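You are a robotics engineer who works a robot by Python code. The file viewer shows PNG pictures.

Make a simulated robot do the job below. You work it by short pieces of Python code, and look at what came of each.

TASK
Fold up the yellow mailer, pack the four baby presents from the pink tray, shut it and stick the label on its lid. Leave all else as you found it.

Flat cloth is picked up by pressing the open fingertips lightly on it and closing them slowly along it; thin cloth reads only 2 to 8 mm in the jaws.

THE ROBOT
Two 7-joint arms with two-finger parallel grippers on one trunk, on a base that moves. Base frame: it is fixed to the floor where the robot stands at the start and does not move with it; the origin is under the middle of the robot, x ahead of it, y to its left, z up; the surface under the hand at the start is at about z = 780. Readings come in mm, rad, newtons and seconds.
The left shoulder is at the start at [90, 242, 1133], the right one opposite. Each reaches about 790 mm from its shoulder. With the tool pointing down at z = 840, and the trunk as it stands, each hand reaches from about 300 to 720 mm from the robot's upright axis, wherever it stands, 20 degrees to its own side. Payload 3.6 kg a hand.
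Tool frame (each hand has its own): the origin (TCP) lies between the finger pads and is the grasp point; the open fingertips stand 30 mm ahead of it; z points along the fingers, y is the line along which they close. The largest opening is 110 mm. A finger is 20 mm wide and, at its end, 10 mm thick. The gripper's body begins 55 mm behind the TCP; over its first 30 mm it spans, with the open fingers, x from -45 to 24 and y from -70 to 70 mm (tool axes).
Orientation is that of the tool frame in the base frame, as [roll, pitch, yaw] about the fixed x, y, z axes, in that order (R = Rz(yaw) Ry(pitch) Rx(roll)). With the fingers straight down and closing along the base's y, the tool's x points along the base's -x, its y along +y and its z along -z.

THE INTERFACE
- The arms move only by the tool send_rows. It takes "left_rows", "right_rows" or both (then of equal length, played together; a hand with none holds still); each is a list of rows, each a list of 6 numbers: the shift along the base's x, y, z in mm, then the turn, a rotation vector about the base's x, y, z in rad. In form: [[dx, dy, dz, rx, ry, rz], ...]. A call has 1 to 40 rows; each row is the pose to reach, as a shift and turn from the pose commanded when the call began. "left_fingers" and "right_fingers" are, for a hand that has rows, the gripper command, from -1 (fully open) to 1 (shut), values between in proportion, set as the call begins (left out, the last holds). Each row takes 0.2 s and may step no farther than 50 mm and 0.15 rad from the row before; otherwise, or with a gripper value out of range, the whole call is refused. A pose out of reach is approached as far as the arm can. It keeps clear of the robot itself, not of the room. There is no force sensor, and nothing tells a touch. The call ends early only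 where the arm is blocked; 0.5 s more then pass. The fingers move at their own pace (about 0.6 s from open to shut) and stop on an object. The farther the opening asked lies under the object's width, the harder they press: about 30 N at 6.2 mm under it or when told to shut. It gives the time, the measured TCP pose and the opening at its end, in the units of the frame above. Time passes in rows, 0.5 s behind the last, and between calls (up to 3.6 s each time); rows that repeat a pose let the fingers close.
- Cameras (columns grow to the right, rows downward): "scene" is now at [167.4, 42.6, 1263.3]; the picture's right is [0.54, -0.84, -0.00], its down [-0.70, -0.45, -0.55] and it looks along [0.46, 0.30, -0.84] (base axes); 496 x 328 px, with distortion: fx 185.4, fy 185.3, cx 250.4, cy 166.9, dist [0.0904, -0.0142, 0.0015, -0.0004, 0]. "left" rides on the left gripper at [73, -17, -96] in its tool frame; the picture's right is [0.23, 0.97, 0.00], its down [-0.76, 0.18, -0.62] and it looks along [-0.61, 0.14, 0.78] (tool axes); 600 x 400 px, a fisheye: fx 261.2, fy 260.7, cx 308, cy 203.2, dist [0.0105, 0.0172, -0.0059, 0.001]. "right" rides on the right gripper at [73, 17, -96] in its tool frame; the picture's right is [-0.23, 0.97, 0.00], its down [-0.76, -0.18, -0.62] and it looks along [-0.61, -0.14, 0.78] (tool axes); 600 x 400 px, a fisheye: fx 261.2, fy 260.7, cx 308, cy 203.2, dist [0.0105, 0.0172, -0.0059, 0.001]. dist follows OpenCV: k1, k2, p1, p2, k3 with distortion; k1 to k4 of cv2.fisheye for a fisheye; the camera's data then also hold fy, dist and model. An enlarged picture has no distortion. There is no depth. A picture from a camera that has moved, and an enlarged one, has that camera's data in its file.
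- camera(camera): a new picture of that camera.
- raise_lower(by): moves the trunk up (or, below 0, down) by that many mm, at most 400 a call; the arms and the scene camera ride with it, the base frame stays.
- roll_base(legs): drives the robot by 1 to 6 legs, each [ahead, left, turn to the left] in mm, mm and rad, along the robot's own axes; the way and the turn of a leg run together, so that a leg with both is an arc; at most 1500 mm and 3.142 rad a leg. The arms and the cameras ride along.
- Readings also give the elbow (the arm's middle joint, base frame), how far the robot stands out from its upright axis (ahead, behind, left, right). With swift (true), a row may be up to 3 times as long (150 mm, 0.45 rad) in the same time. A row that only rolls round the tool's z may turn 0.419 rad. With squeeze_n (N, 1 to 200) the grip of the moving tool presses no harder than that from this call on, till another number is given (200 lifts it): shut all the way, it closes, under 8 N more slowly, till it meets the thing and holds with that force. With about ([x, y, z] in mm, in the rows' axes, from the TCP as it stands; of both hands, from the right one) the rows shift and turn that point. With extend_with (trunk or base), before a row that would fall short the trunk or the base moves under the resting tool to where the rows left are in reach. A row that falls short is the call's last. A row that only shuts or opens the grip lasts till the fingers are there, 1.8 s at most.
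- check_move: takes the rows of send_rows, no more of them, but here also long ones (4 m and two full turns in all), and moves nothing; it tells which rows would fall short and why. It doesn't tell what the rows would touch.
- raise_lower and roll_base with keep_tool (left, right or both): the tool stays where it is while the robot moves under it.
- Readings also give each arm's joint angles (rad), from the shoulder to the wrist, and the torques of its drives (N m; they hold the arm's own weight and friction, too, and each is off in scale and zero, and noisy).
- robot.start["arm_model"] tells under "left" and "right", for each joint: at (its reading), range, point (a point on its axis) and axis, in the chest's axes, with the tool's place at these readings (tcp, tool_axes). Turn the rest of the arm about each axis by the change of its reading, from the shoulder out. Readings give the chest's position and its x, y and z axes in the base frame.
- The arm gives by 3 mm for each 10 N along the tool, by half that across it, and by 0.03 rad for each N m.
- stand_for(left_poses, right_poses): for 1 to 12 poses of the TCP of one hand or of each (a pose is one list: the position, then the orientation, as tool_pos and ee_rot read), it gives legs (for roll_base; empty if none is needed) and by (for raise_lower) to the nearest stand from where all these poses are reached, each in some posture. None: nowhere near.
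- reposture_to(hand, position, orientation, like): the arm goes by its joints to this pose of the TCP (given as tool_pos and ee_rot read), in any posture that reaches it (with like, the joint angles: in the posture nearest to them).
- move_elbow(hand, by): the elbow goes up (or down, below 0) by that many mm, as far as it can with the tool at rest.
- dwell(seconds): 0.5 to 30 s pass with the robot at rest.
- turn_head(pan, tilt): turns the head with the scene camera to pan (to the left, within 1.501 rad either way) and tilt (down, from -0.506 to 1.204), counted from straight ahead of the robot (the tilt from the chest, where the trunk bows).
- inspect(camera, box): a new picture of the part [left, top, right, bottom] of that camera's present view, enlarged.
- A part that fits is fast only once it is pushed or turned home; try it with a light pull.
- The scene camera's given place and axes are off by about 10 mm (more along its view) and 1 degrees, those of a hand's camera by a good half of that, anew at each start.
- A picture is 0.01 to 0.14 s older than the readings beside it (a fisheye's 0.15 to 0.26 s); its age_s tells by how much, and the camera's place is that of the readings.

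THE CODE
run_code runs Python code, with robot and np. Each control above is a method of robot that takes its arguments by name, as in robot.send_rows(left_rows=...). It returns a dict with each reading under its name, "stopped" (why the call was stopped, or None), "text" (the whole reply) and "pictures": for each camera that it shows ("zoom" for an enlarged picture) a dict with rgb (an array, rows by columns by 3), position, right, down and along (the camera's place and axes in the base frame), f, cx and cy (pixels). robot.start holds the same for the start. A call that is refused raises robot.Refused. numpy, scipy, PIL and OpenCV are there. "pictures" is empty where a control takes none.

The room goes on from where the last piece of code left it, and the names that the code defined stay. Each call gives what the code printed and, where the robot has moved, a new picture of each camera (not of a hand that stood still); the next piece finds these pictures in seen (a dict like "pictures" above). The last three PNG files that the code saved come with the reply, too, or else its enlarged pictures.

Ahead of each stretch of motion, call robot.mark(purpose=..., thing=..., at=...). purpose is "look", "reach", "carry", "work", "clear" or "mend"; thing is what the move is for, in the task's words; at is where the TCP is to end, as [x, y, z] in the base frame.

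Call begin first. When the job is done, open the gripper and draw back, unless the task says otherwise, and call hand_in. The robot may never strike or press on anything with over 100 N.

Request:
begin()

```text
The code runs in /workdir/runs/start0.
clock: 0.0
left_tool_pos: [394.7, 370.3, 926.2]
left_ee_rot: [3.14, -0.002, -3.141]
left_width: 109.7
left_joint angles: [0.852, 1.33, -0.613, 2.176, 2.185, -2.138, 1.478]
left_joint torques: [7.51, 8.01, 5.77, 0.56, -0.01, -0.11, -0.01]
left_elbow: [162.3, 541.3, 1075.6]
right_tool_pos: [411.7, 22.6, 953.2]
right_ee_rot: [-3.142, 0.0, -3.141]
right_width: 110.0
right_joint angles: [1.934, 0.168, -1.703, 1.817, -1.963, 1.719, -2.037]
right_joint torques: [13.1, 0.99, 7.79, -1.26, -0.04, -0.23, 0.09]
right_elbow: [396.8, -266.1, 1181.7]
trunk travel left (down, up): [-250.0, 513.0]
robot x, y, heading: [0.3, -0.9, -0.001]
stands out: [475.0, 275.0, 614.0, 320.0]
chest position: [71.6, 0.6, 1136.0]
chest axes: [[0.9805, 0.0, -0.1965], [0.0, 1.0, -0.0002], [0.1965, 0.0002, 0.9805]]
head pan, tilt: [0.572, 0.993]
at 0 s; pictures: scene, right, left
```

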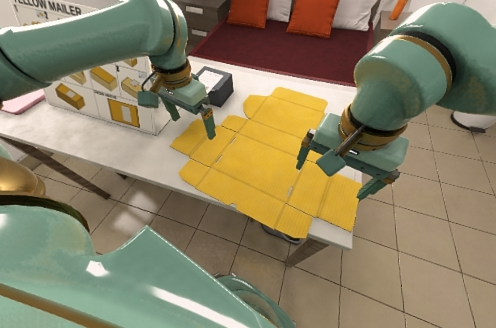

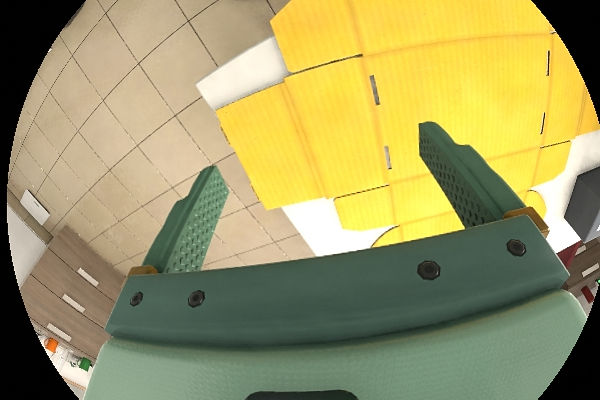

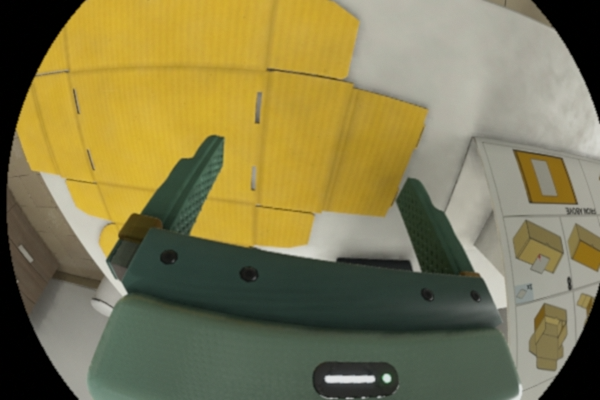

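```python
import json
print(robot.start.keys())
for k,v in robot.start['pictures'].items():
    print(k, {a:(b if a!='rgb' else b.shape) for a,b in v.items()})
print(robot.start['arm_model'])
from PIL import Image
def save(p,name,scale=1):
    im=Image.fromarray(p['rgb'])
    if scale!=1: im=im.resize((int(im.width*scale),int(im.height*scale)),Image.LANCZOS)
    im.save(name)
r=robot.inspect(camera='scene',box=[0,0,180,140]); save(r['pictures']['zoom'],'z1.png')
print({a:(b if a!='rgb' else b.shape) for a,b in r['pictures']['zoom'].items()})
r=robot.inspect(camera='scene',box=[160,60,380,260]); save(r['pictures']['zoom'],'z2.png')
r=robot.inspect(camera='left',box=[440,120,600,400]); save(r['pictures']['zoom'],'z3.png')
```

```text
dict_keys(['stopped', 'text', 'clock', 'left_tool_pos', 'left_ee_rot', 'left_width', 'left_joint angles', 'left_joint torques', 'left_elbow', 'right_tool_pos', 'right_ee_rot', 'right_width', 'right_joint angles', 'right_joint torques', 'right_elbow', 'trunk travel left (down, up)', 'robot x, y, heading', 'stands out', 'chest position', 'chest axes', 'head pan, tilt', 'pictures', 'arm_model'])
scene {'position': array([ 167.4,   42.6, 1263.3]), 'right': array([ 5.419e-01, -8.404e-01, -1.000e-04]), 'down': array([-0.7047, -0.4543, -0.545 ]), 'along': array([ 0.458 ,  0.2954, -0.8384]), 'f': 185.4, 'cx': 250.4, 'cy': 166.9, 'fy': 185.3, 'dist': array([ 0.0904, -0.0142,  0.0015, -0.0004,  0.    ]), 'model': 'radial', 'age_s': 0.026, 'rgb': (328, 496, 3)}
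right {'position': array([ 338.2,   38.6, 1049.2]), 'right': array([ 2.256e-01,  9.742e-01, -8.000e-04]), 'down': array([ 0.7621, -0.176 ,  0.623 ]), 'along': array([ 0.6069, -0.1412, -0.7822]), 'f': 261.2, 'cx': 308.0, 'cy': 203.2, 'fy': 260.7, 'dist': array([ 0.0105,  0.0172, -0.0059,  0.001 ]), 'model': 'fisheye', 'age_s': 0.173, 'rgb': (400, 600, 3)}
left {'position': array([ 322.8,  354.6, 1020.7]), 'right': array([-2.272e-01,  9.739e-01,  3.000e-04]), 'down': array([0.7627, 0.1777, 0.622 ]), 'along': array([ 0.6057,  0.1415, -0.7831]), 'f': 261.2, 'cx': 308.0, 'cy': 203.2, 'fy': 260.7, 'dist': array([ 0.0105,  0.0172, -0.0059,  0.001 ]), 'model': 'fisheye', 'age_s': 0.233, 'rgb': (400, 600, 3)}
{'left': {'at': [0.85102, 1.33064, -0.61261, 2.17677, 2.18445, -2.13785, 1.47829], 'range': [[-1.15192, 2.96706], [-0.40143, 2.56563], [-2.56563, 2.56563], [0.03491, 2.51327], [-2.86234, 2.86234], [-2.86234, 2.86234], [-3.00197, 3.00197]], 'point': [[19.3, 173.5, 0.2], [19.3, 241.5, 0.2], [36.1, 332.4, -14.4], [103.1, 540.6, -41.4], [186.6, 500.2, -14.1], [321.0, 369.9, 43.3], [331.8, 369.9, -10.7]], 'axis': [[0.0, -1.0, -0.0002], [0.6588, -0.0001, 0.7524], [-0.1789, -0.9713, 0.1565], [0.2191, -0.1944, -0.9561], [-0.6865, 0.6657, -0.2926], [-0.9435, -0.0802, 0.3216], [-0.1959, -0.0001, 0.9806]], 'slides': [False, False, False, False, False, False, False], 'tcp': [358.3, 369.9, -143.1], 'tool_axes': [[-0.9806, -0.0003, -0.1959], [-0.0003, 1.0, 0.0], [0.1959, 0.0001, -0.9806]]}, 'right': {'at': [1.93295, 0.16668, -1.70274, 1.81759, -1.96332, 1.71915, -2.03662], 'range': [[-1.15192, 2.96706], [-0.40143, 2.56563], [-2.56563, 2.56563], [0.03491, 2.51327], [-2.86234, 2.86234], [-2.86234, 2.86234], [-3.00197, 3.00197]], 'point': [[19.3, -173.9, 0.1], [19.3, -241.9, 0.1], [105.6, -257.5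, 32.9], [312.8, -265.2, 107.4], [337.5, -171.8, 103.2], [331.5, 21.8, 74.2], [342.3, 21.8, 20.3]], 'axis': [[0.0, -1.0, -0.0002], [0.3548, 0.0002, -0.9349], [0.922, -0.166, 0.3499], [-0.3314, 0.1296, 0.9346], [-0.0309, 0.9885, -0.148], [-0.6602, 0.3892, -0.6424], [0.1966, 0.0003, -0.9805]], 'slides': [False, False, False, False, False, False, False], 'tcp': [368.8, 21.8, -112.1], 'tool_axes': [[-0.9805, 0.0001, -0.1966], [0.0, 1.0, 0.0003], [0.1966, 0.0003, -0.9805]]}}
{'position': array([ 167.4,   42.6, 1263.3]), 'right': array([ 5.419e-01, -8.404e-01, -1.000e-04]), 'down': array([-0.7047, -0.4543, -0.545 ]), 'along': array([ 0.458 ,  0.2954, -0.8384]), 'f': 454.1, 'cx': 596.1, 'cy': 384.8, 'age_s': 0.026, 'rgb': (324, 496, 3)}
at 0 s; pictures: z1.png, z2.png, z3.png
```

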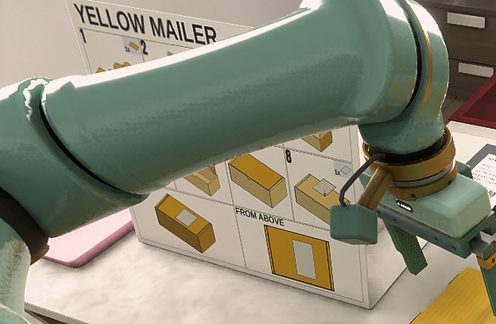

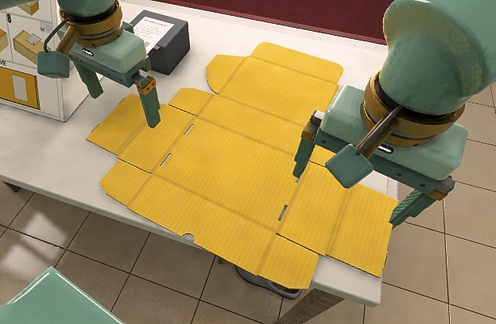

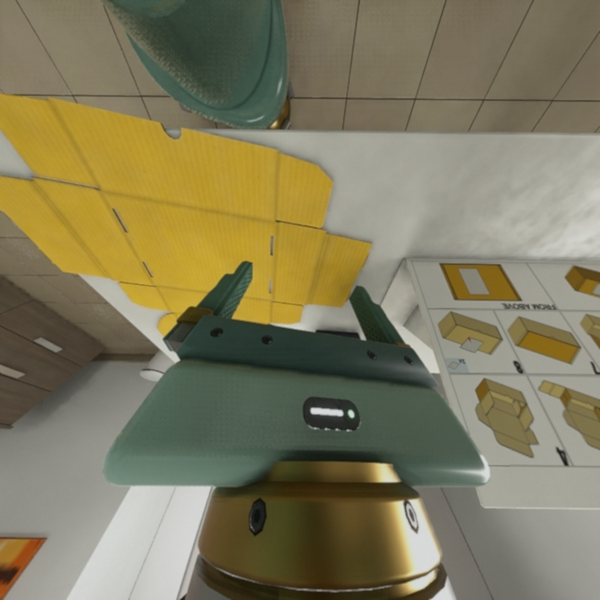

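```python
def zoom(cam,box,name,scale=1):
    r=robot.inspect(camera=cam,box=box); p=r['pictures']['zoom']; save(p,name,scale); return p
p=zoom('left',[480,130,600,260],'z1.png',1.5);print(p['f'],p['cx'],p['cy'],p['along'],p['rgb'].shape)
p=zoom('left',[500,220,600,390],'z2.png',1.5);print(p['f'],p['cx'],p['cy'],p['along'])
p=zoom('scene',[20,50,170,140],'z3.png',2)
```

```text
489.1 -375.0 329.2 [ 0.6057  0.1415 -0.7831] (600, 600, 3)
290.4 -22.9 -22.9 [ 0.6057  0.1415 -0.7831]
at 0 s; pictures: z1.png, z2.png, z3.png
```

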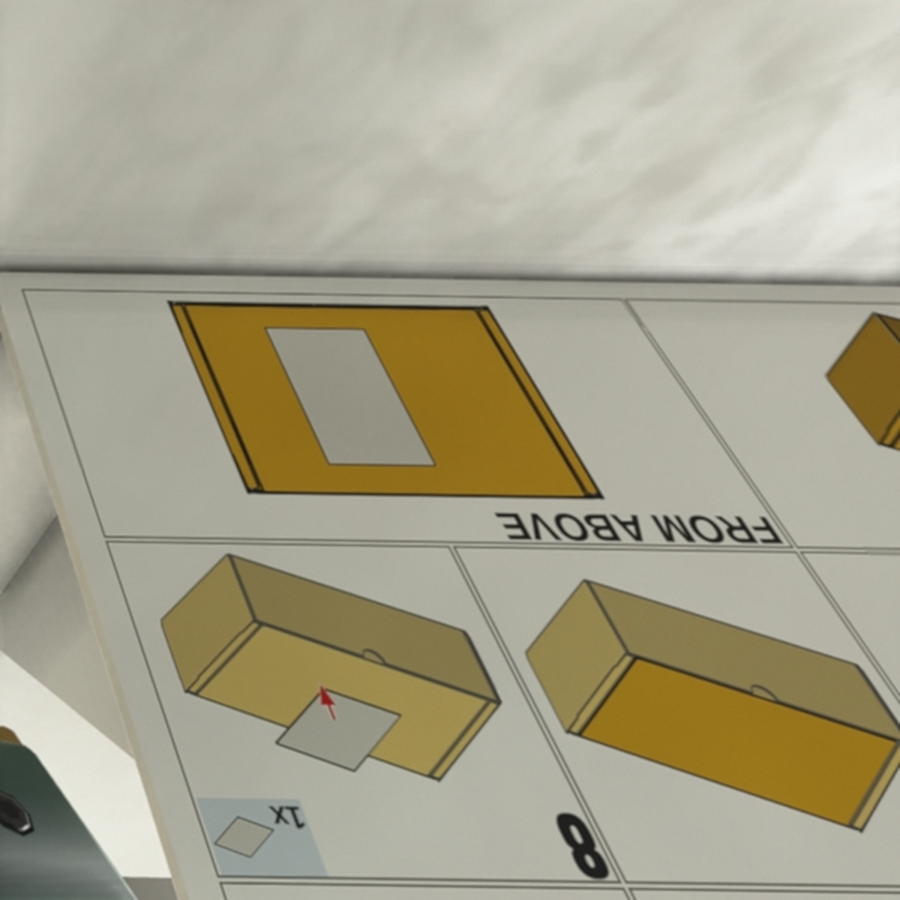

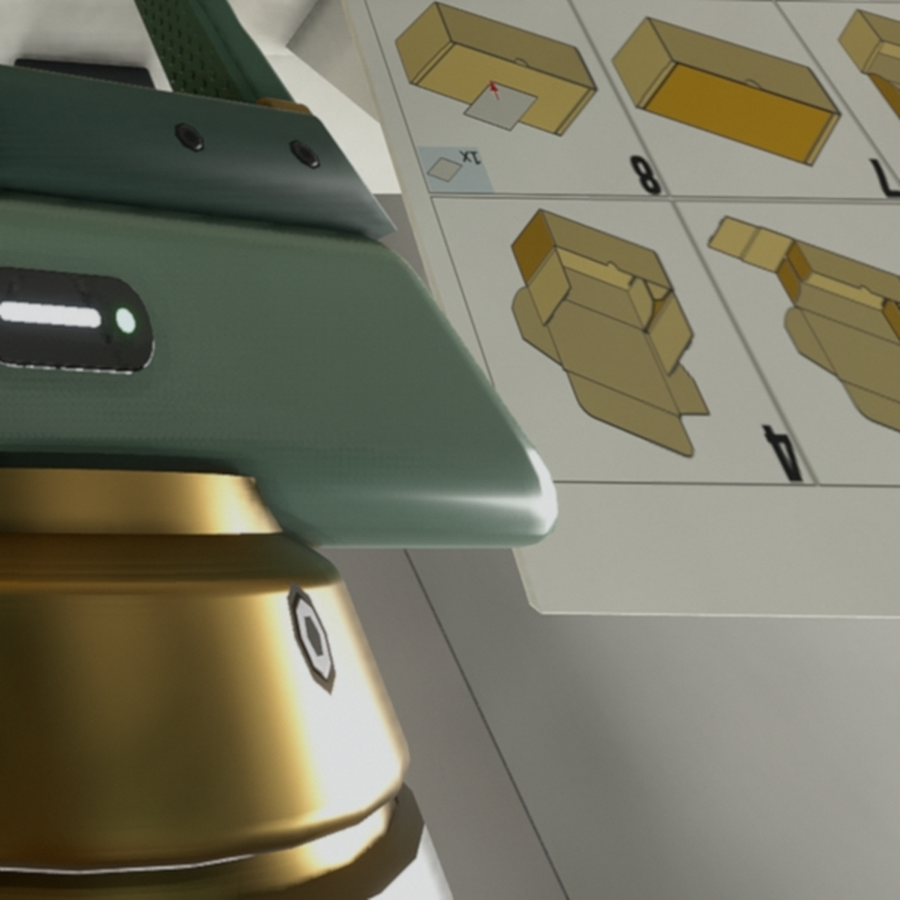

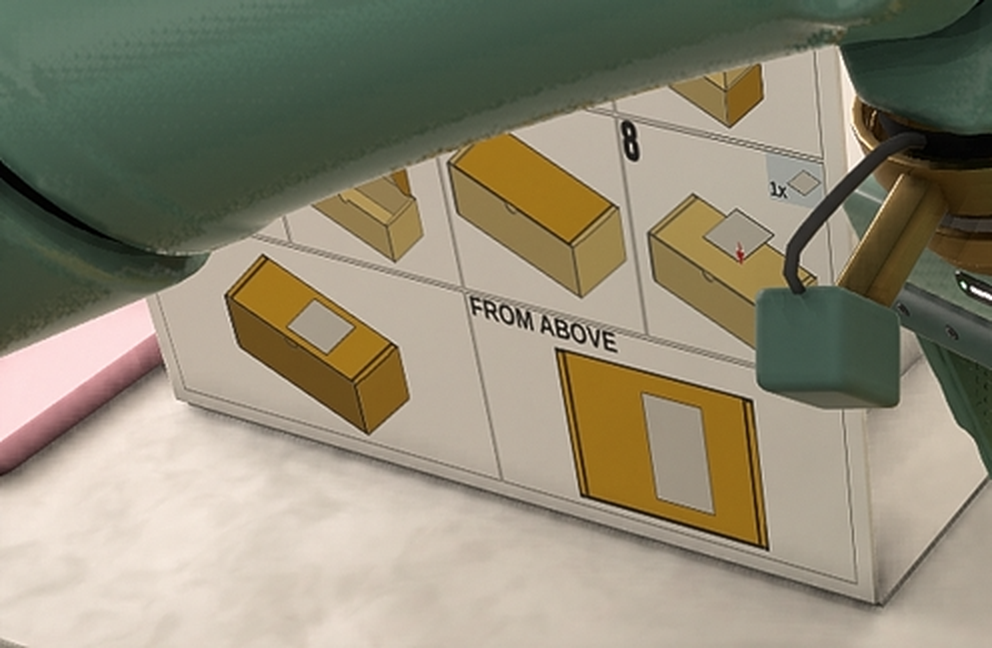

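```python
import cv2
from scipy.spatial.transform import Rotation as Rot
def camR(p): return np.array([p['right'],p['down'],p['along']])
def proj(p,P):
    P=np.atleast_2d(np.asarray(P,float)); c=(P-p['position'])@camR(p).T
    m=p.get('model'); fx=p['f']; fy=p.get('fy',fx)
    if m=='fisheye':
        r=np.hypot(c[:,0],c[:,1]); th=np.arctan2(r,c[:,2]); k=p['dist']
        td=th*(1+k[0]*th**2+k[1]*th**4+k[2]*th**6+k[3]*th**8)
        s=td/np.maximum(r,1e-9); x=c[:,0]*s; y=c[:,1]*s
    else:
        z=np.where(c[:,2]>1e-3,c[:,2],np.nan)
        x=c[:,0]/z; y=c[:,1]/z
        if m=='radial':
            k1,k2,p1,p2,k3=p['dist']; r2=x*x+y*y; f=1+k1*r2+k2*r2**2+k3*r2**3
            x,y=x*f+2*p1*x*y+p2*(r2+2*x*x), y*f+p1*(r2+2*y*y)+2*p2*x*y
            x=np.where(r2>4,np.nan,x)
    return np.stack([fx*x+p['cx'],fy*y+p['cy']],1)
def ray(p,uv):
    uv=np.atleast_2d(np.asarray(uv,float)); m=p.get('model'); fx=p['f']; fy=p.get('fy',fx)
    x=(uv[:,0]-p['cx'])/fx; y=(uv[:,1]-p['cy'])/fy
    if m=='fisheye':
        td=np.hypot(x,y); th=td.copy(); k=p['dist']
        for _ in range(20): th=td/(1+k[0]*th**2+k[1]*th**4+k[2]*th**6+k[3]*th**8)
        s=np.sin(th)/np.maximum(td,1e-9); d=np.stack([x*s,y*s,np.cos(th)],1)
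    else:
        if m=='radial':
            K=np.array([[fx,0,p['cx']],[0,fy,p['cy']],[0,0,1]])
            q=cv2.undistortPoints(uv.reshape(-1,1,2),K,p['dist']).reshape(-1,2); x,y=q[:,0],q[:,1]
        d=np.stack([x,y,np.ones_like(x)],1); d/=np.linalg.norm(d,axis=1)[:,None]
    return d@camR(p)
def hit(p,uv,z=780):
    d=ray(p,uv); t=(z-p['position'][2])/d[:,2]; return p['position']+d*t[:,None]
def tri(obs):
    A=np.zeros((3,3)); b=np.zeros(3)
    for p,uv in obs:
        d=ray(p,uv)[0]; M=np.eye(3)-np.outer(d,d); A+=M; b+=M@p['position']
    X=np.linalg.solve(A,b)
    return X,[float(np.linalg.norm(np.cross(X-p['position'],ray(p,uv)[0]))) for p,uv in obs]
def ortho(p,x0,x1,y0,y1,z=780,s=2,grid=50,name=None):
    # image: up=+x, left=+y
    xs=np.arange(x1,x0,-1/s); ys=np.arange(y1,y0,-1/s)
    X,Y=np.meshgrid(xs,ys,indexing='ij'); P=np.stack([X.ravel(),Y.ravel(),np.full(X.size,z)],1)
    uv=np.nan_to_num(proj(p,P),nan=-10).reshape(X.shape+(2,)).astype(np.float32)
    im=cv2.remap(p['rgb'],uv[...,0],uv[...,1],cv2.INTER_CUBIC)
    if grid:
        for x in np.arange(np.ceil(x0/grid)*grid,x1,grid):
            r=int(round((x1-x)*s)); 
            for y in np.arange(np.ceil(y0/grid)*grid,y1,grid):
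                c=int(round((y1-y)*s)); cv2.drawMarker(im,(c,r),(255,0,0),cv2.MARKER_CROSS,7,1)
            cv2.putText(im,str(int(x)),(2,r+4),0,0.4,(0,0,255),1)
        for y in np.arange(np.ceil(y0/grid)*grid,y1,grid):
            cv2.putText(im,str(int(y)),(int((y1-y)*s)-12,12),0,0.4,(0,0,255),1)
    if name: Image.fromarray(im).save(name)
    return im
S0=robot.start['pictures']
pz=zoom('scene',[160,60,380,260],'z0.png')
ortho(pz,250,850,-100,550,name='o1.png',s=1.6)
ortho(S0['left'],250,850,-100,550,name='o2.png',s=1.6)
ortho(S0['right'],250,850,-100,550,name='o3.png',s=1.6)
```

```text
at 0 s; pictures: o1.png, o2.png, o3.png
```

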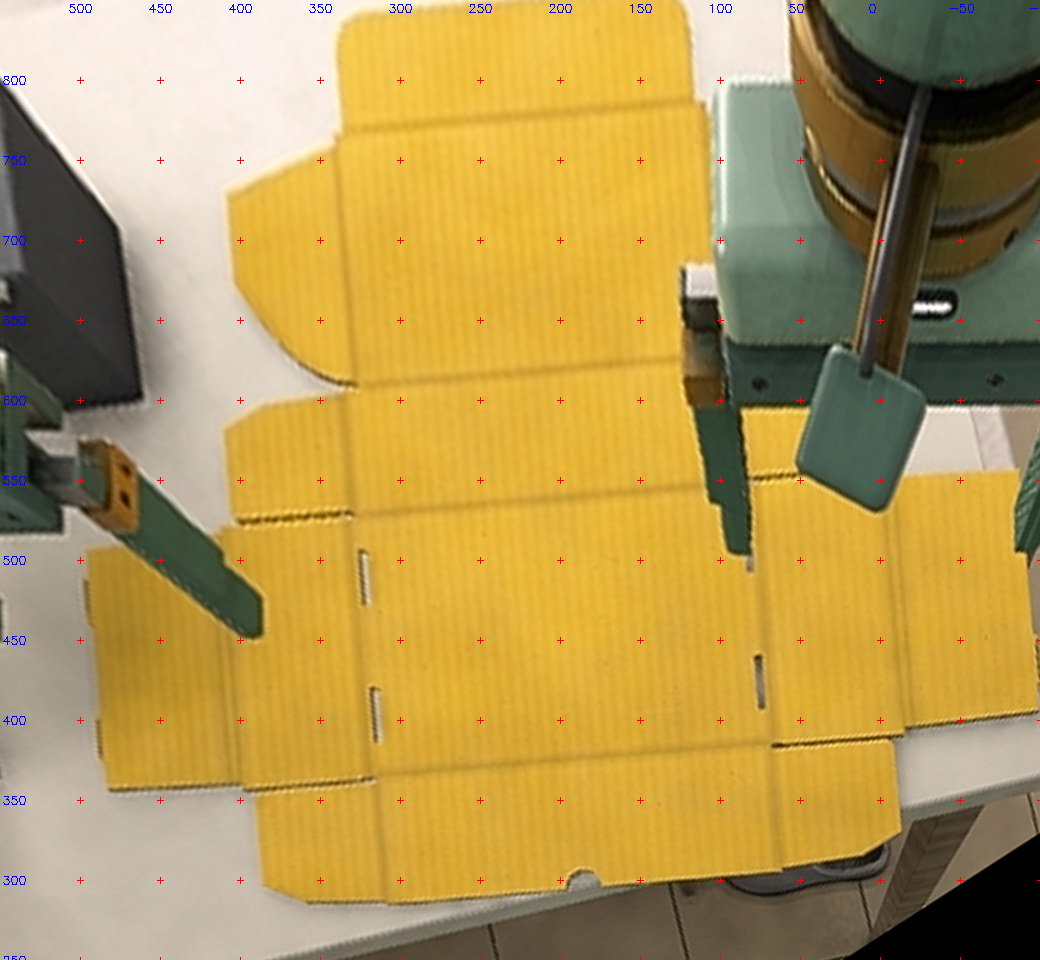

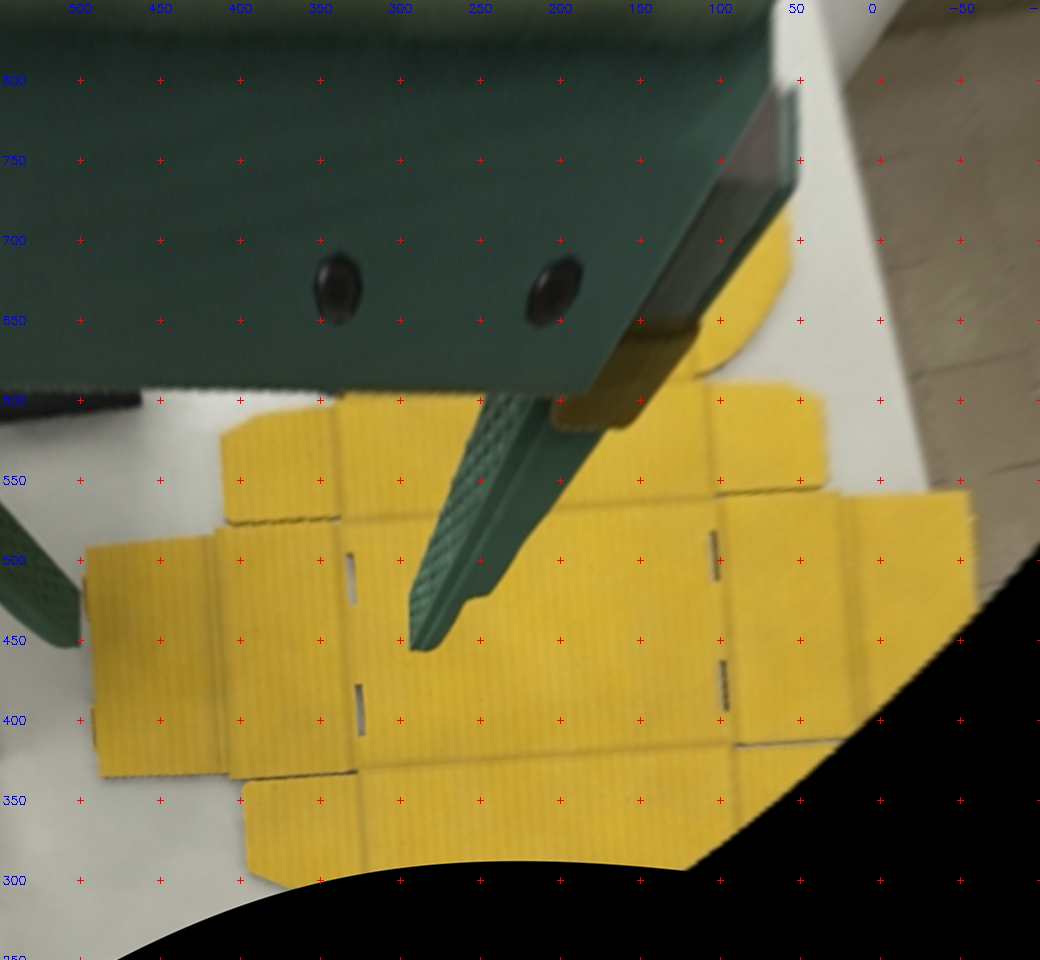

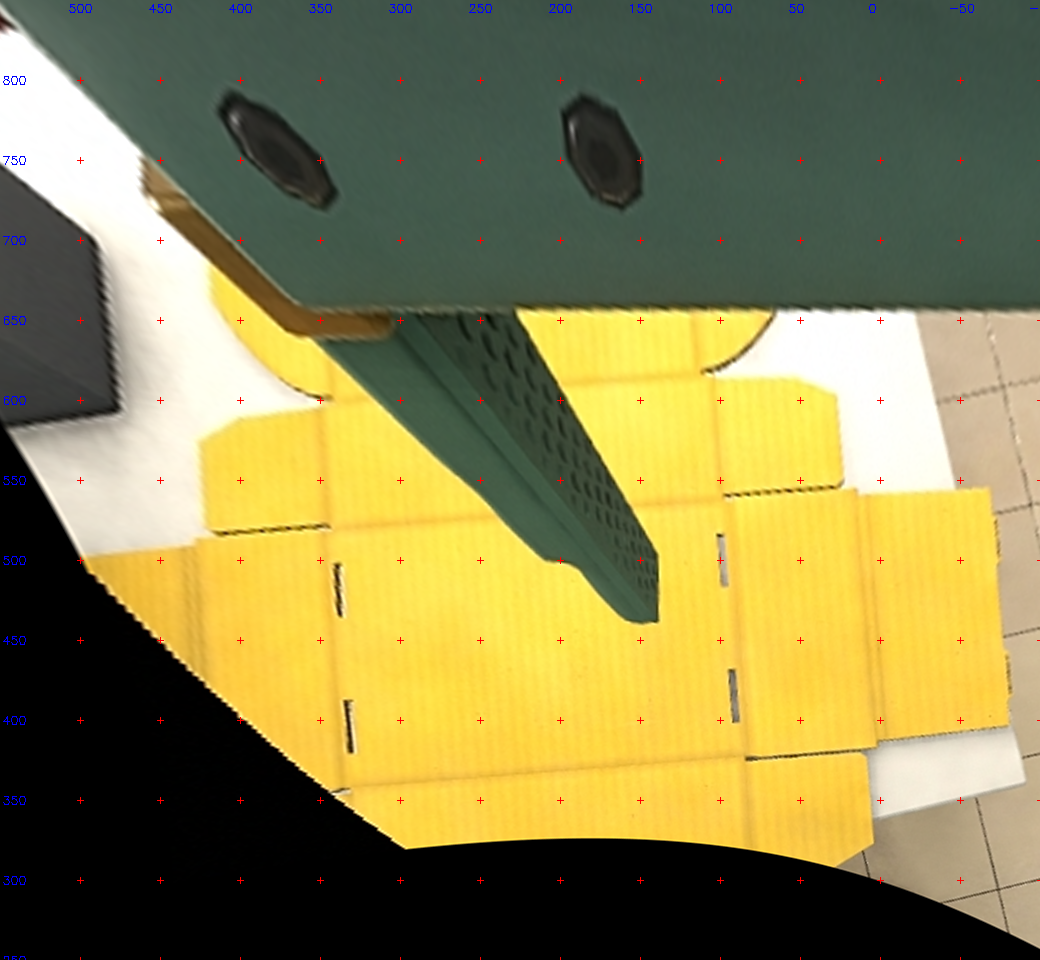

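```python
for i,b in enumerate([[560,150,600,260],[540,200,600,330],[570,170,600,300]]):
    try:
        p=zoom('left',b,f'z{i+1}.png',1.5);print(p['f'],p['cx'],p['cy'],p['along'],p['rgb'].shape)
    except Exception as e: print(e)
```

```text
814.1 -1061.0 289.6 [ 0.6057  0.1415 -0.7831] (600, 600, 3)
277.1 5.6 5.6 [ 0.6057  0.1415 -0.7831] (600, 600, 3)
253.9 55.4 55.4 [ 0.6057  0.1415 -0.7831] (600, 600, 3)
at 0 s; pictures: z1.png, z2.png, z3.png
```

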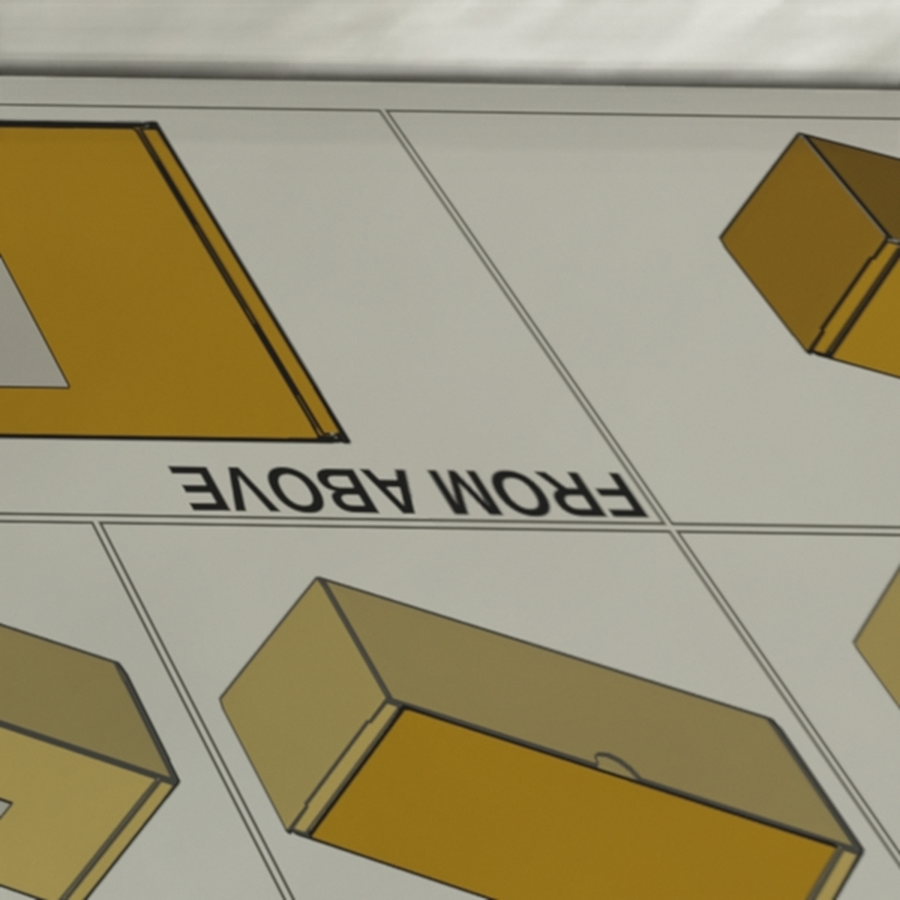

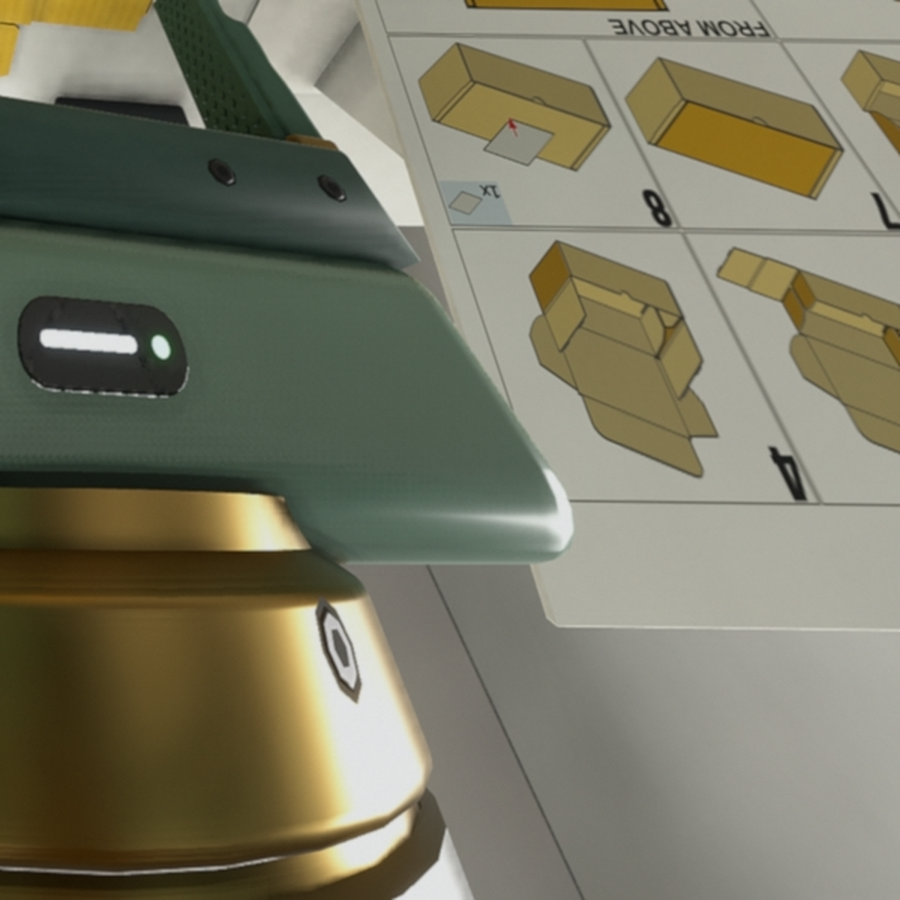

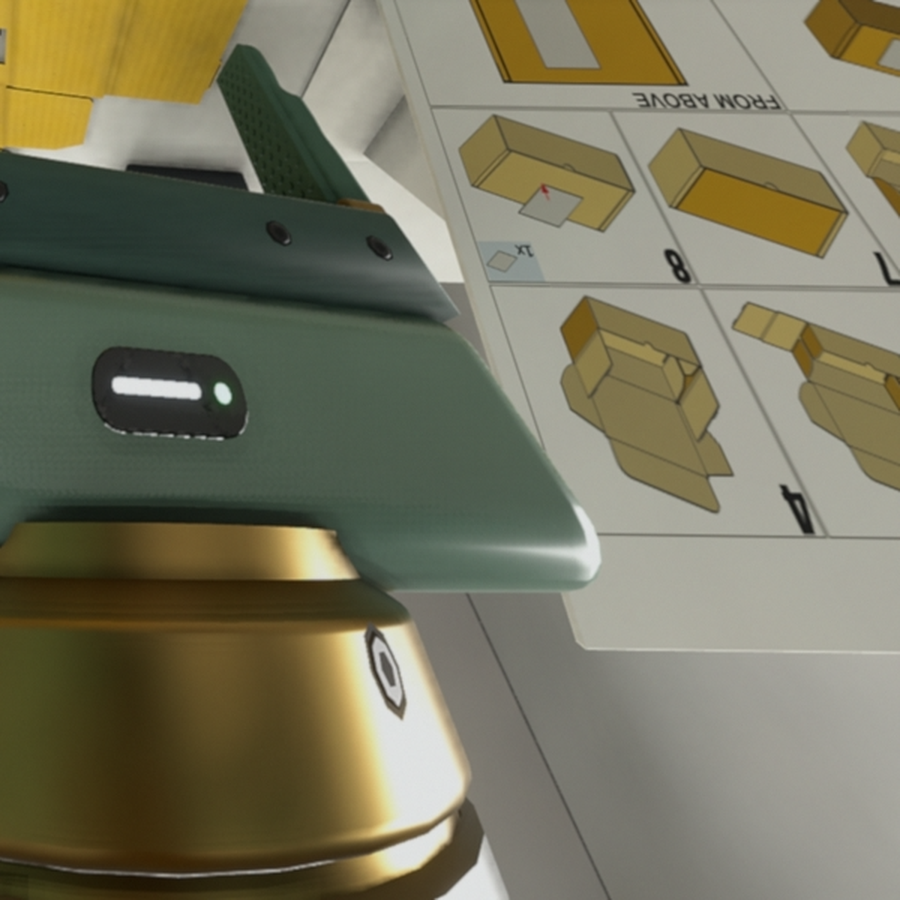

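```python
robot.mark(purpose='look',thing='instruction card and pink tray',at=[394.7,370.3,926.2])
r=robot.move_elbow(hand='left',by=-130); print(r['text'])
r=robot.turn_head(pan=1.1,tilt=0.6); print(r['text'])
```

```text
clock: 1.3
left_tool_pos: [394.6, 370.3, 926.2]
left_ee_rot: [-3.141, 0.0, -3.141]
left_width: 109.7
left_joint angles: [0.545, 1.033, -0.134, 2.176, 2.531, -2.824, 1.923]
left_joint torques: [8.02, 9.2, 4.76, 1.55, -0.13, 0.0, -0.07]
left_elbow: [173.4, 506.1, 990.4]
left hand out of reach, approached as far as the arm can: row 1
right_tool_pos: [411.7, 22.6, 953.1]
right_ee_rot: [-3.142, 0.0, -3.141]
right_width: 110.0
right_joint angles: [1.93, 0.166, -1.703, 1.817, -1.963, 1.717, -2.037]
right_joint torques: [12.61, 0.56, 7.72, -1.24, -0.05, -0.27, 0.08]
right_elbow: [396.8, -266.1, 1181.7]
trunk travel left (down, up): [-250.0, 513.0]
robot x, y, heading: [0.3, -0.9, -0.001]
stands out: [475.0, 275.0, 587.0, 320.0]
chest position: [69.8, -0.5, 1137.0]
chest axes: [[0.9806, 0.0, -0.1958], [-0.0001, 1.0, -0.0002], [0.1958, 0.0002, 0.9806]]
head pan, tilt: [0.572, 0.993]
clock: 2.7
left_tool_pos: [394.6, 370.3, 926.3]
left_ee_rot: [3.14, -0.002, -3.141]
left_width: 109.7
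left_joint angles: [0.546, 1.037, -0.138, 2.176, 2.527, -2.82, 1.922]
left_joint torques: [7.48, 8.77, 5.04, 1.51, -0.03, -0.09, 0.01]
left_elbow: [173.9, 510.8, 988.0]
right_tool_pos: [411.7, 22.6, 953.1]
right_ee_rot: [-3.142, -0.002, -3.141]
right_width: 110.0
right_joint angles: [1.932, 0.166, -1.703, 1.817, -1.963, 1.717, -2.037]
right_joint torques: [12.94, 1.25, 7.97, -1.46, -0.06, -0.24, 0.05]
right_elbow: [396.8, -266.1, 1181.7]
trunk travel left (down, up): [-250.0, 513.0]
robot x, y, heading: [0.3, -0.9, -0.001]
stands out: [475.0, 275.0, 587.0, 320.0]
chest position: [69.8, -0.5, 1136.9]
chest axes: [[0.9806, 0.0, -0.1959], [0.0, 1.0, -0.0002], [0.1959, 0.0002, 0.9806]]
head pan, tilt: [1.1, 0.6]
at 3 s; pictures: scene
```

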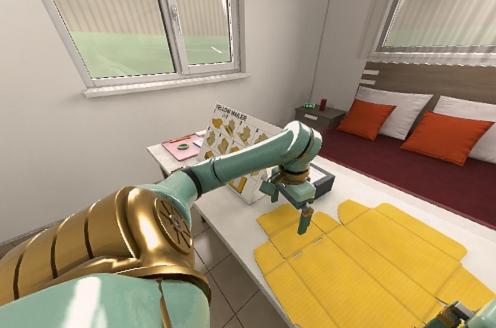

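```python
S1=seen['scene']
pc1=zoom('scene',[195,98,285,178],'z1.png',2.4)
pt1=zoom('scene',[145,120,225,175],'z2.png',2)
pb1=zoom('scene',[250,150,496,328],'z3.png',2)
```

```text
at 3 s; pictures: z1.png, z2.png, z3.png
```

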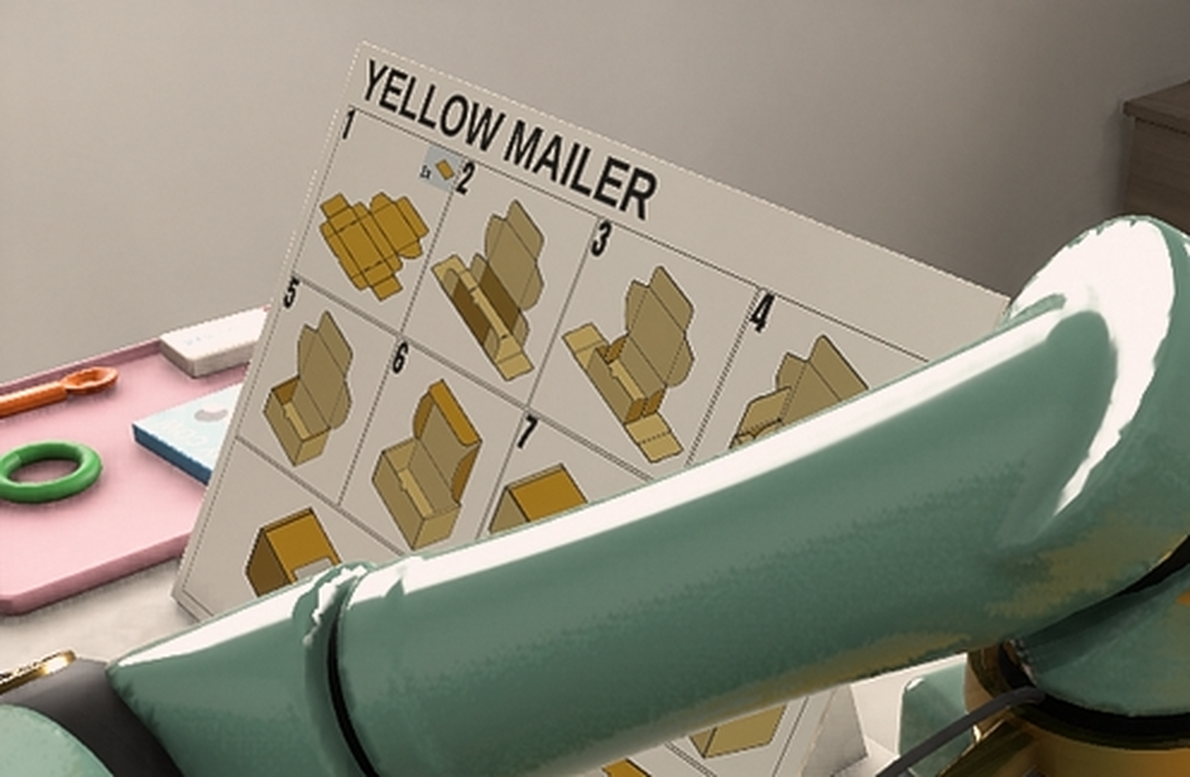

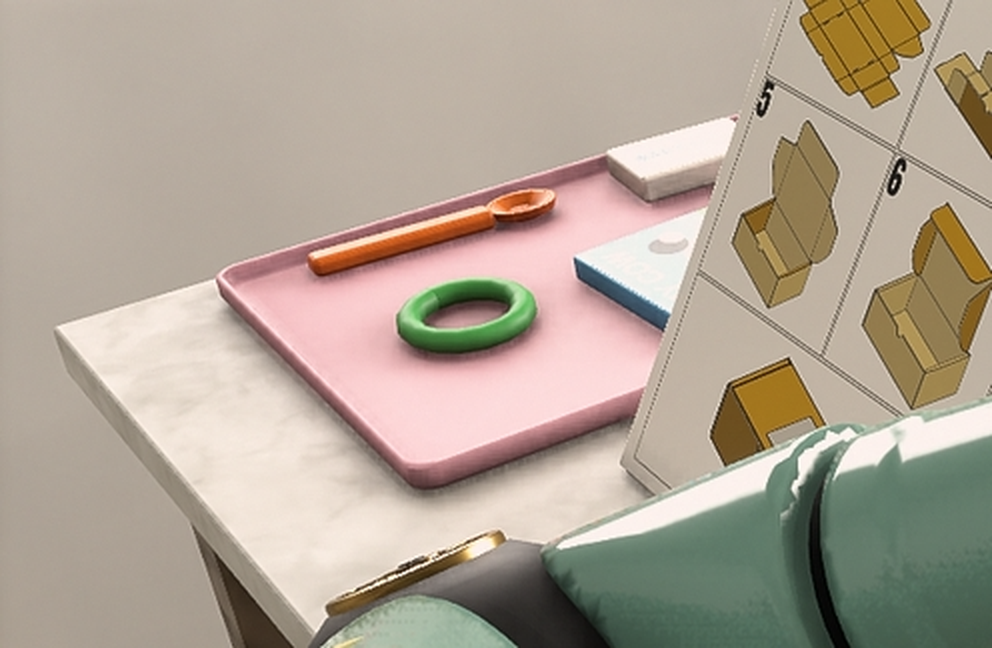

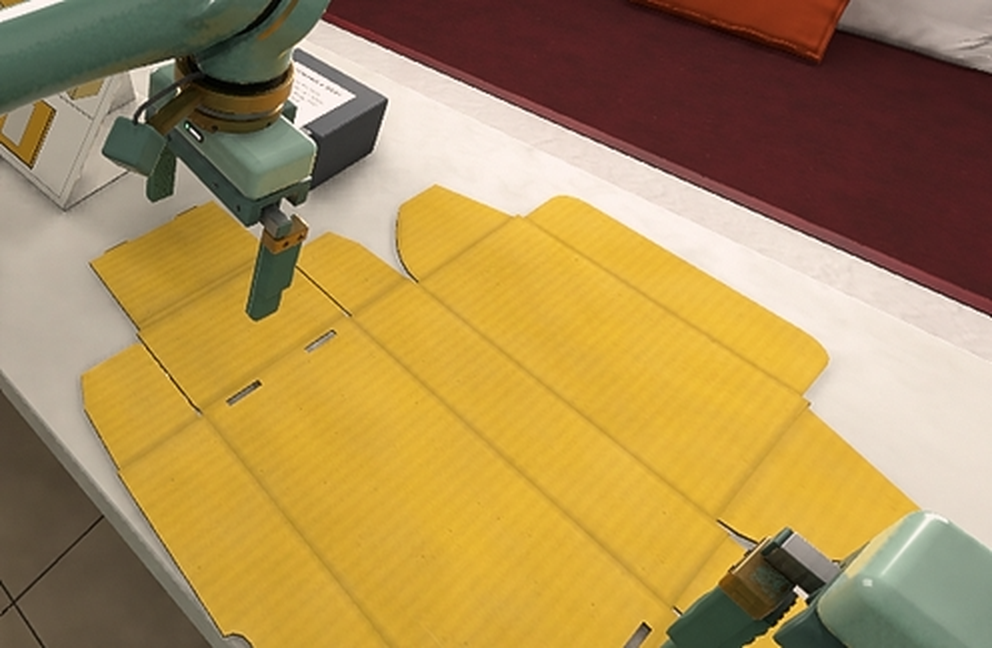

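```python
a=zoom('scene',[215,112,250,147],'z1.png',2.6)
b=zoom('scene',[203,126,233,156],'z2.png',2.6)
c=zoom('scene',[300,155,345,205],'z3.png',2.6)
print(a['rgb'].shape)
```

```text
(324, 496, 3)
at 3 s; pictures: z1.png, z2.png, z3.png
```

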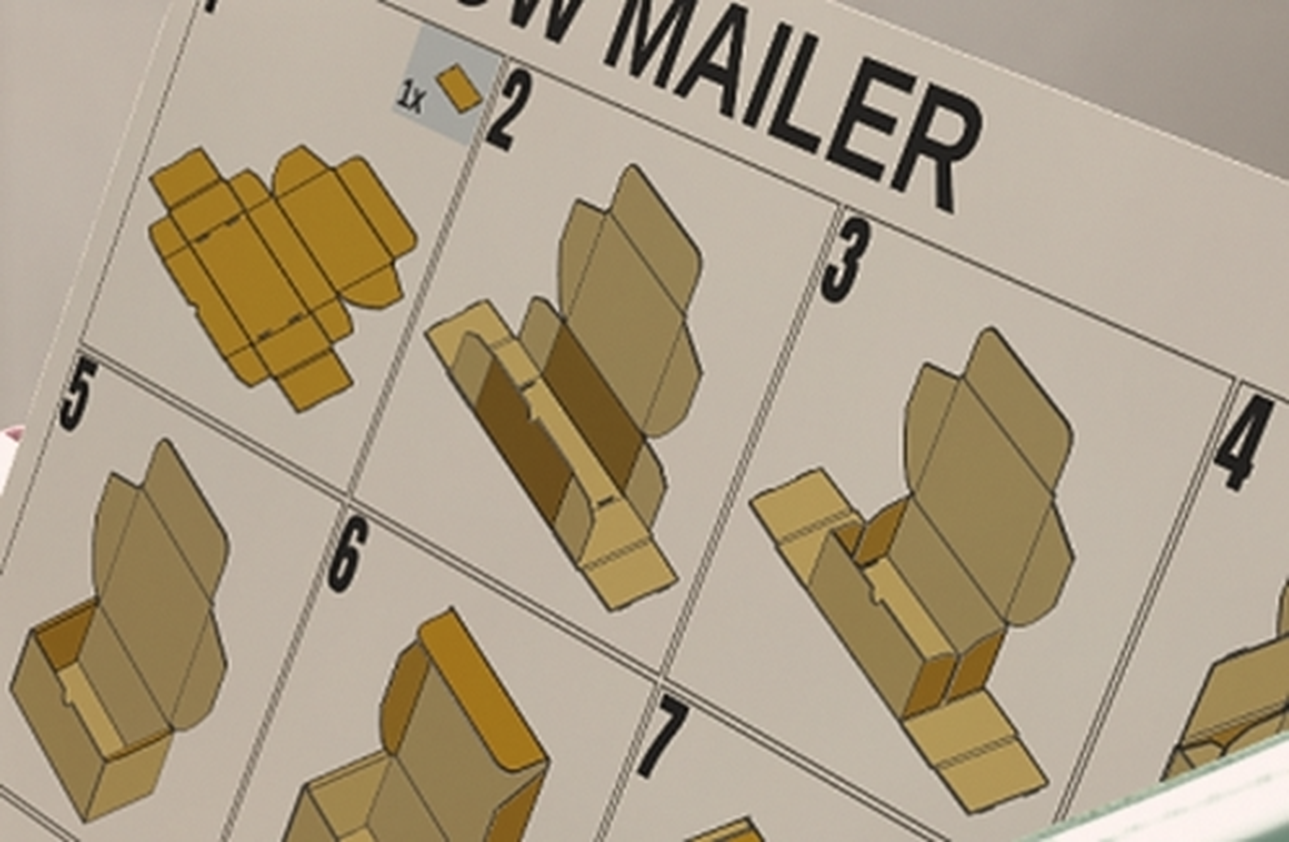

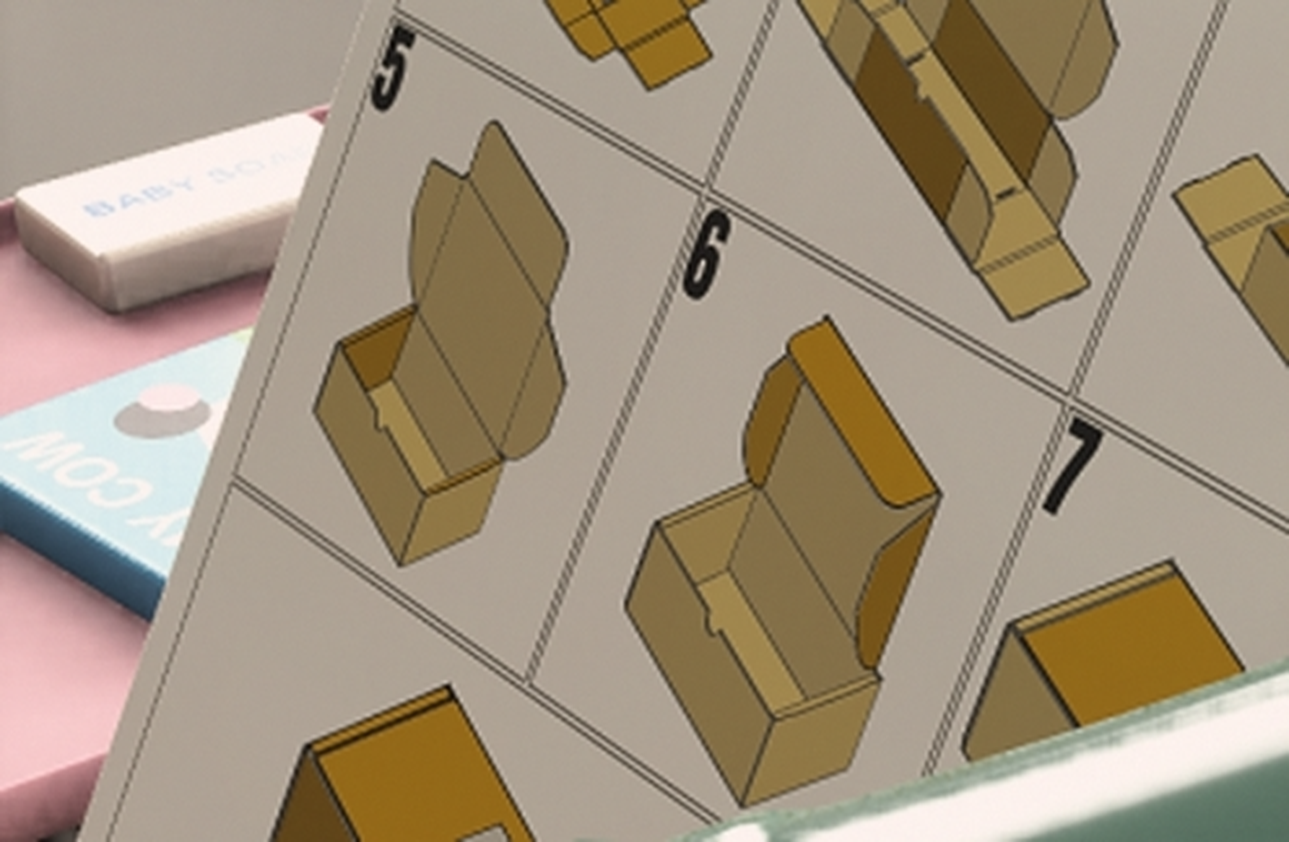

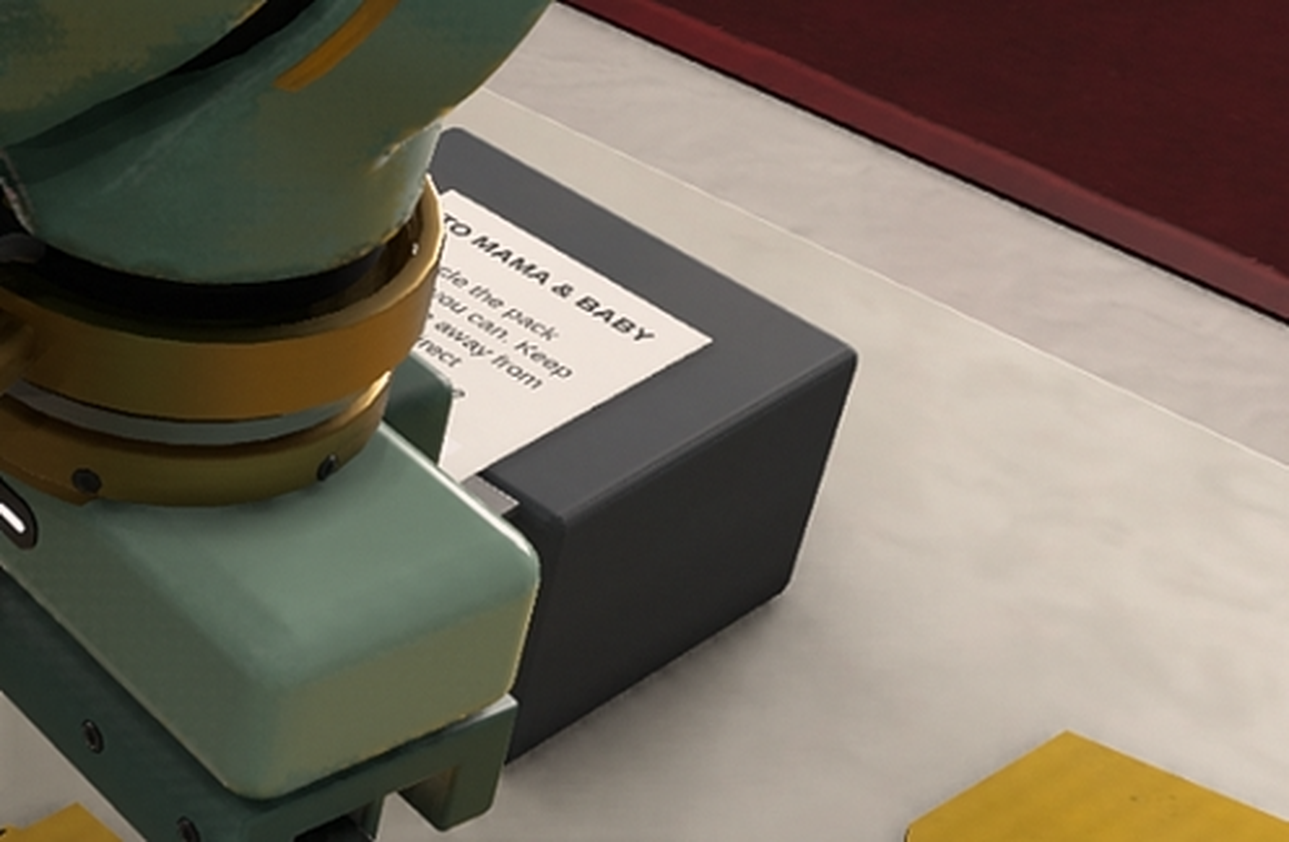

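```python
import time
DIM={'scene':(496,328),'left':(600,400),'right':(600,400)}
def cam(c): 
    r=robot.camera(camera=c); return r['pictures'][c]
def zat(c,P,half=30,base=None):
    base=base or cam(c)
    u,v=proj(base,P)[0]; W,H=DIM[c]
    box=[int(max(0,u-half)),int(max(0,v-half)),int(min(W,u+half)),int(min(H,v+half))]
    return robot.inspect(camera=c,box=box)['pictures']['zoom']
def tiles(c,region,step=60,half=45):
    W,H=DIM[c]; out=[]
    x0,y0,x1,y1=region
    for u in np.arange(x0+step/2,x1+step/2,step):
        for v in np.arange(y0+step/2,y1+step/2,step):
            box=[int(max(0,u-half)),int(max(0,v-half)),int(min(W,u+half)),int(min(H,v+half))]
            try: out.append(robot.inspect(camera=c,box=box)['pictures']['zoom'])
            except Exception as e: print(box,e)
    return out
def sample(T,P):
    out=np.zeros((len(P),3),np.float32); best=np.full(len(P),-1e9)
    for p in T:
        uv=np.nan_to_num(proj(p,P),nan=-1e3); h,w=p['rgb'].shape[:2]
        m=np.minimum(np.minimum(uv[:,0],w-1-uv[:,0]),np.minimum(uv[:,1],h-1-uv[:,1]))
        sc=np.where(m>1,np.minimum(m,40)/40*p['f']+m*0.01,-1e9); k=sc>best
        if k.any():
            from scipy.ndimage import map_coordinates
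            for ch in range(3): out[k,ch]=map_coordinates(p['rgb'][...,ch].astype(np.float32),[uv[k,1],uv[k,0]],order=1)
            best[k]=sc[k]
    return out
def orthoT(T,x0,x1,y0,y1,z=780,s=2,grid=50,name=None):
    xs=np.arange(x1,x0,-1/s); ys=np.arange(y1,y0,-1/s)
    X,Y=np.meshgrid(xs,ys,indexing='ij'); P=np.stack([X.ravel(),Y.ravel(),np.full(X.size,z)],1)
    im=sample(T,P).reshape(X.shape+(3,)).clip(0,255).astype(np.uint8).copy()
    if grid:
        for x in np.arange(np.ceil(x0/grid)*grid,x1,grid):
            r=int(round((x1-x)*s)); 
            for y in np.arange(np.ceil(y0/grid)*grid,y1,grid):
                c=int(round((y1-y)*s)); cv2.drawMarker(im,(c,r),(255,0,0),cv2.MARKER_CROSS,7,1)
            cv2.putText(im,str(int(x)),(2,r+4),0,0.4,(0,0,255),1)
        for y in np.arange(np.ceil(y0/grid)*grid,y1,grid):
            cv2.putText(im,str(int(y)),(int((y1-y)*s)-12,12),0,0.4,(0,0,255),1)
    if name: Image.fromarray(im).save(name)
    return im
t=time.time()
TS1=tiles('scene',[240,150,496,328],step=50,half=32)
TL0=tiles('left',[20,0,500,290],step=70,half=50)
TR0=tiles('right',[180,0,600,280],step=70,half=50)
print(len(TS1),len(TL0),len(TR0),time.time()-t)
orthoT(TS1,250,880,-100,550,name='o1.png',s=2)
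orthoT(TL0,250,700,-100,550,name='o2.png',s=2)
orthoT(TR0,250,700,-100,550,name='o3.png',s=2)
print(time.time()-t)
```

```text
24 35 24 58.7806658744812
80.46827745437622
at 3 s; pictures: o1.png, o2.png, o3.png
```

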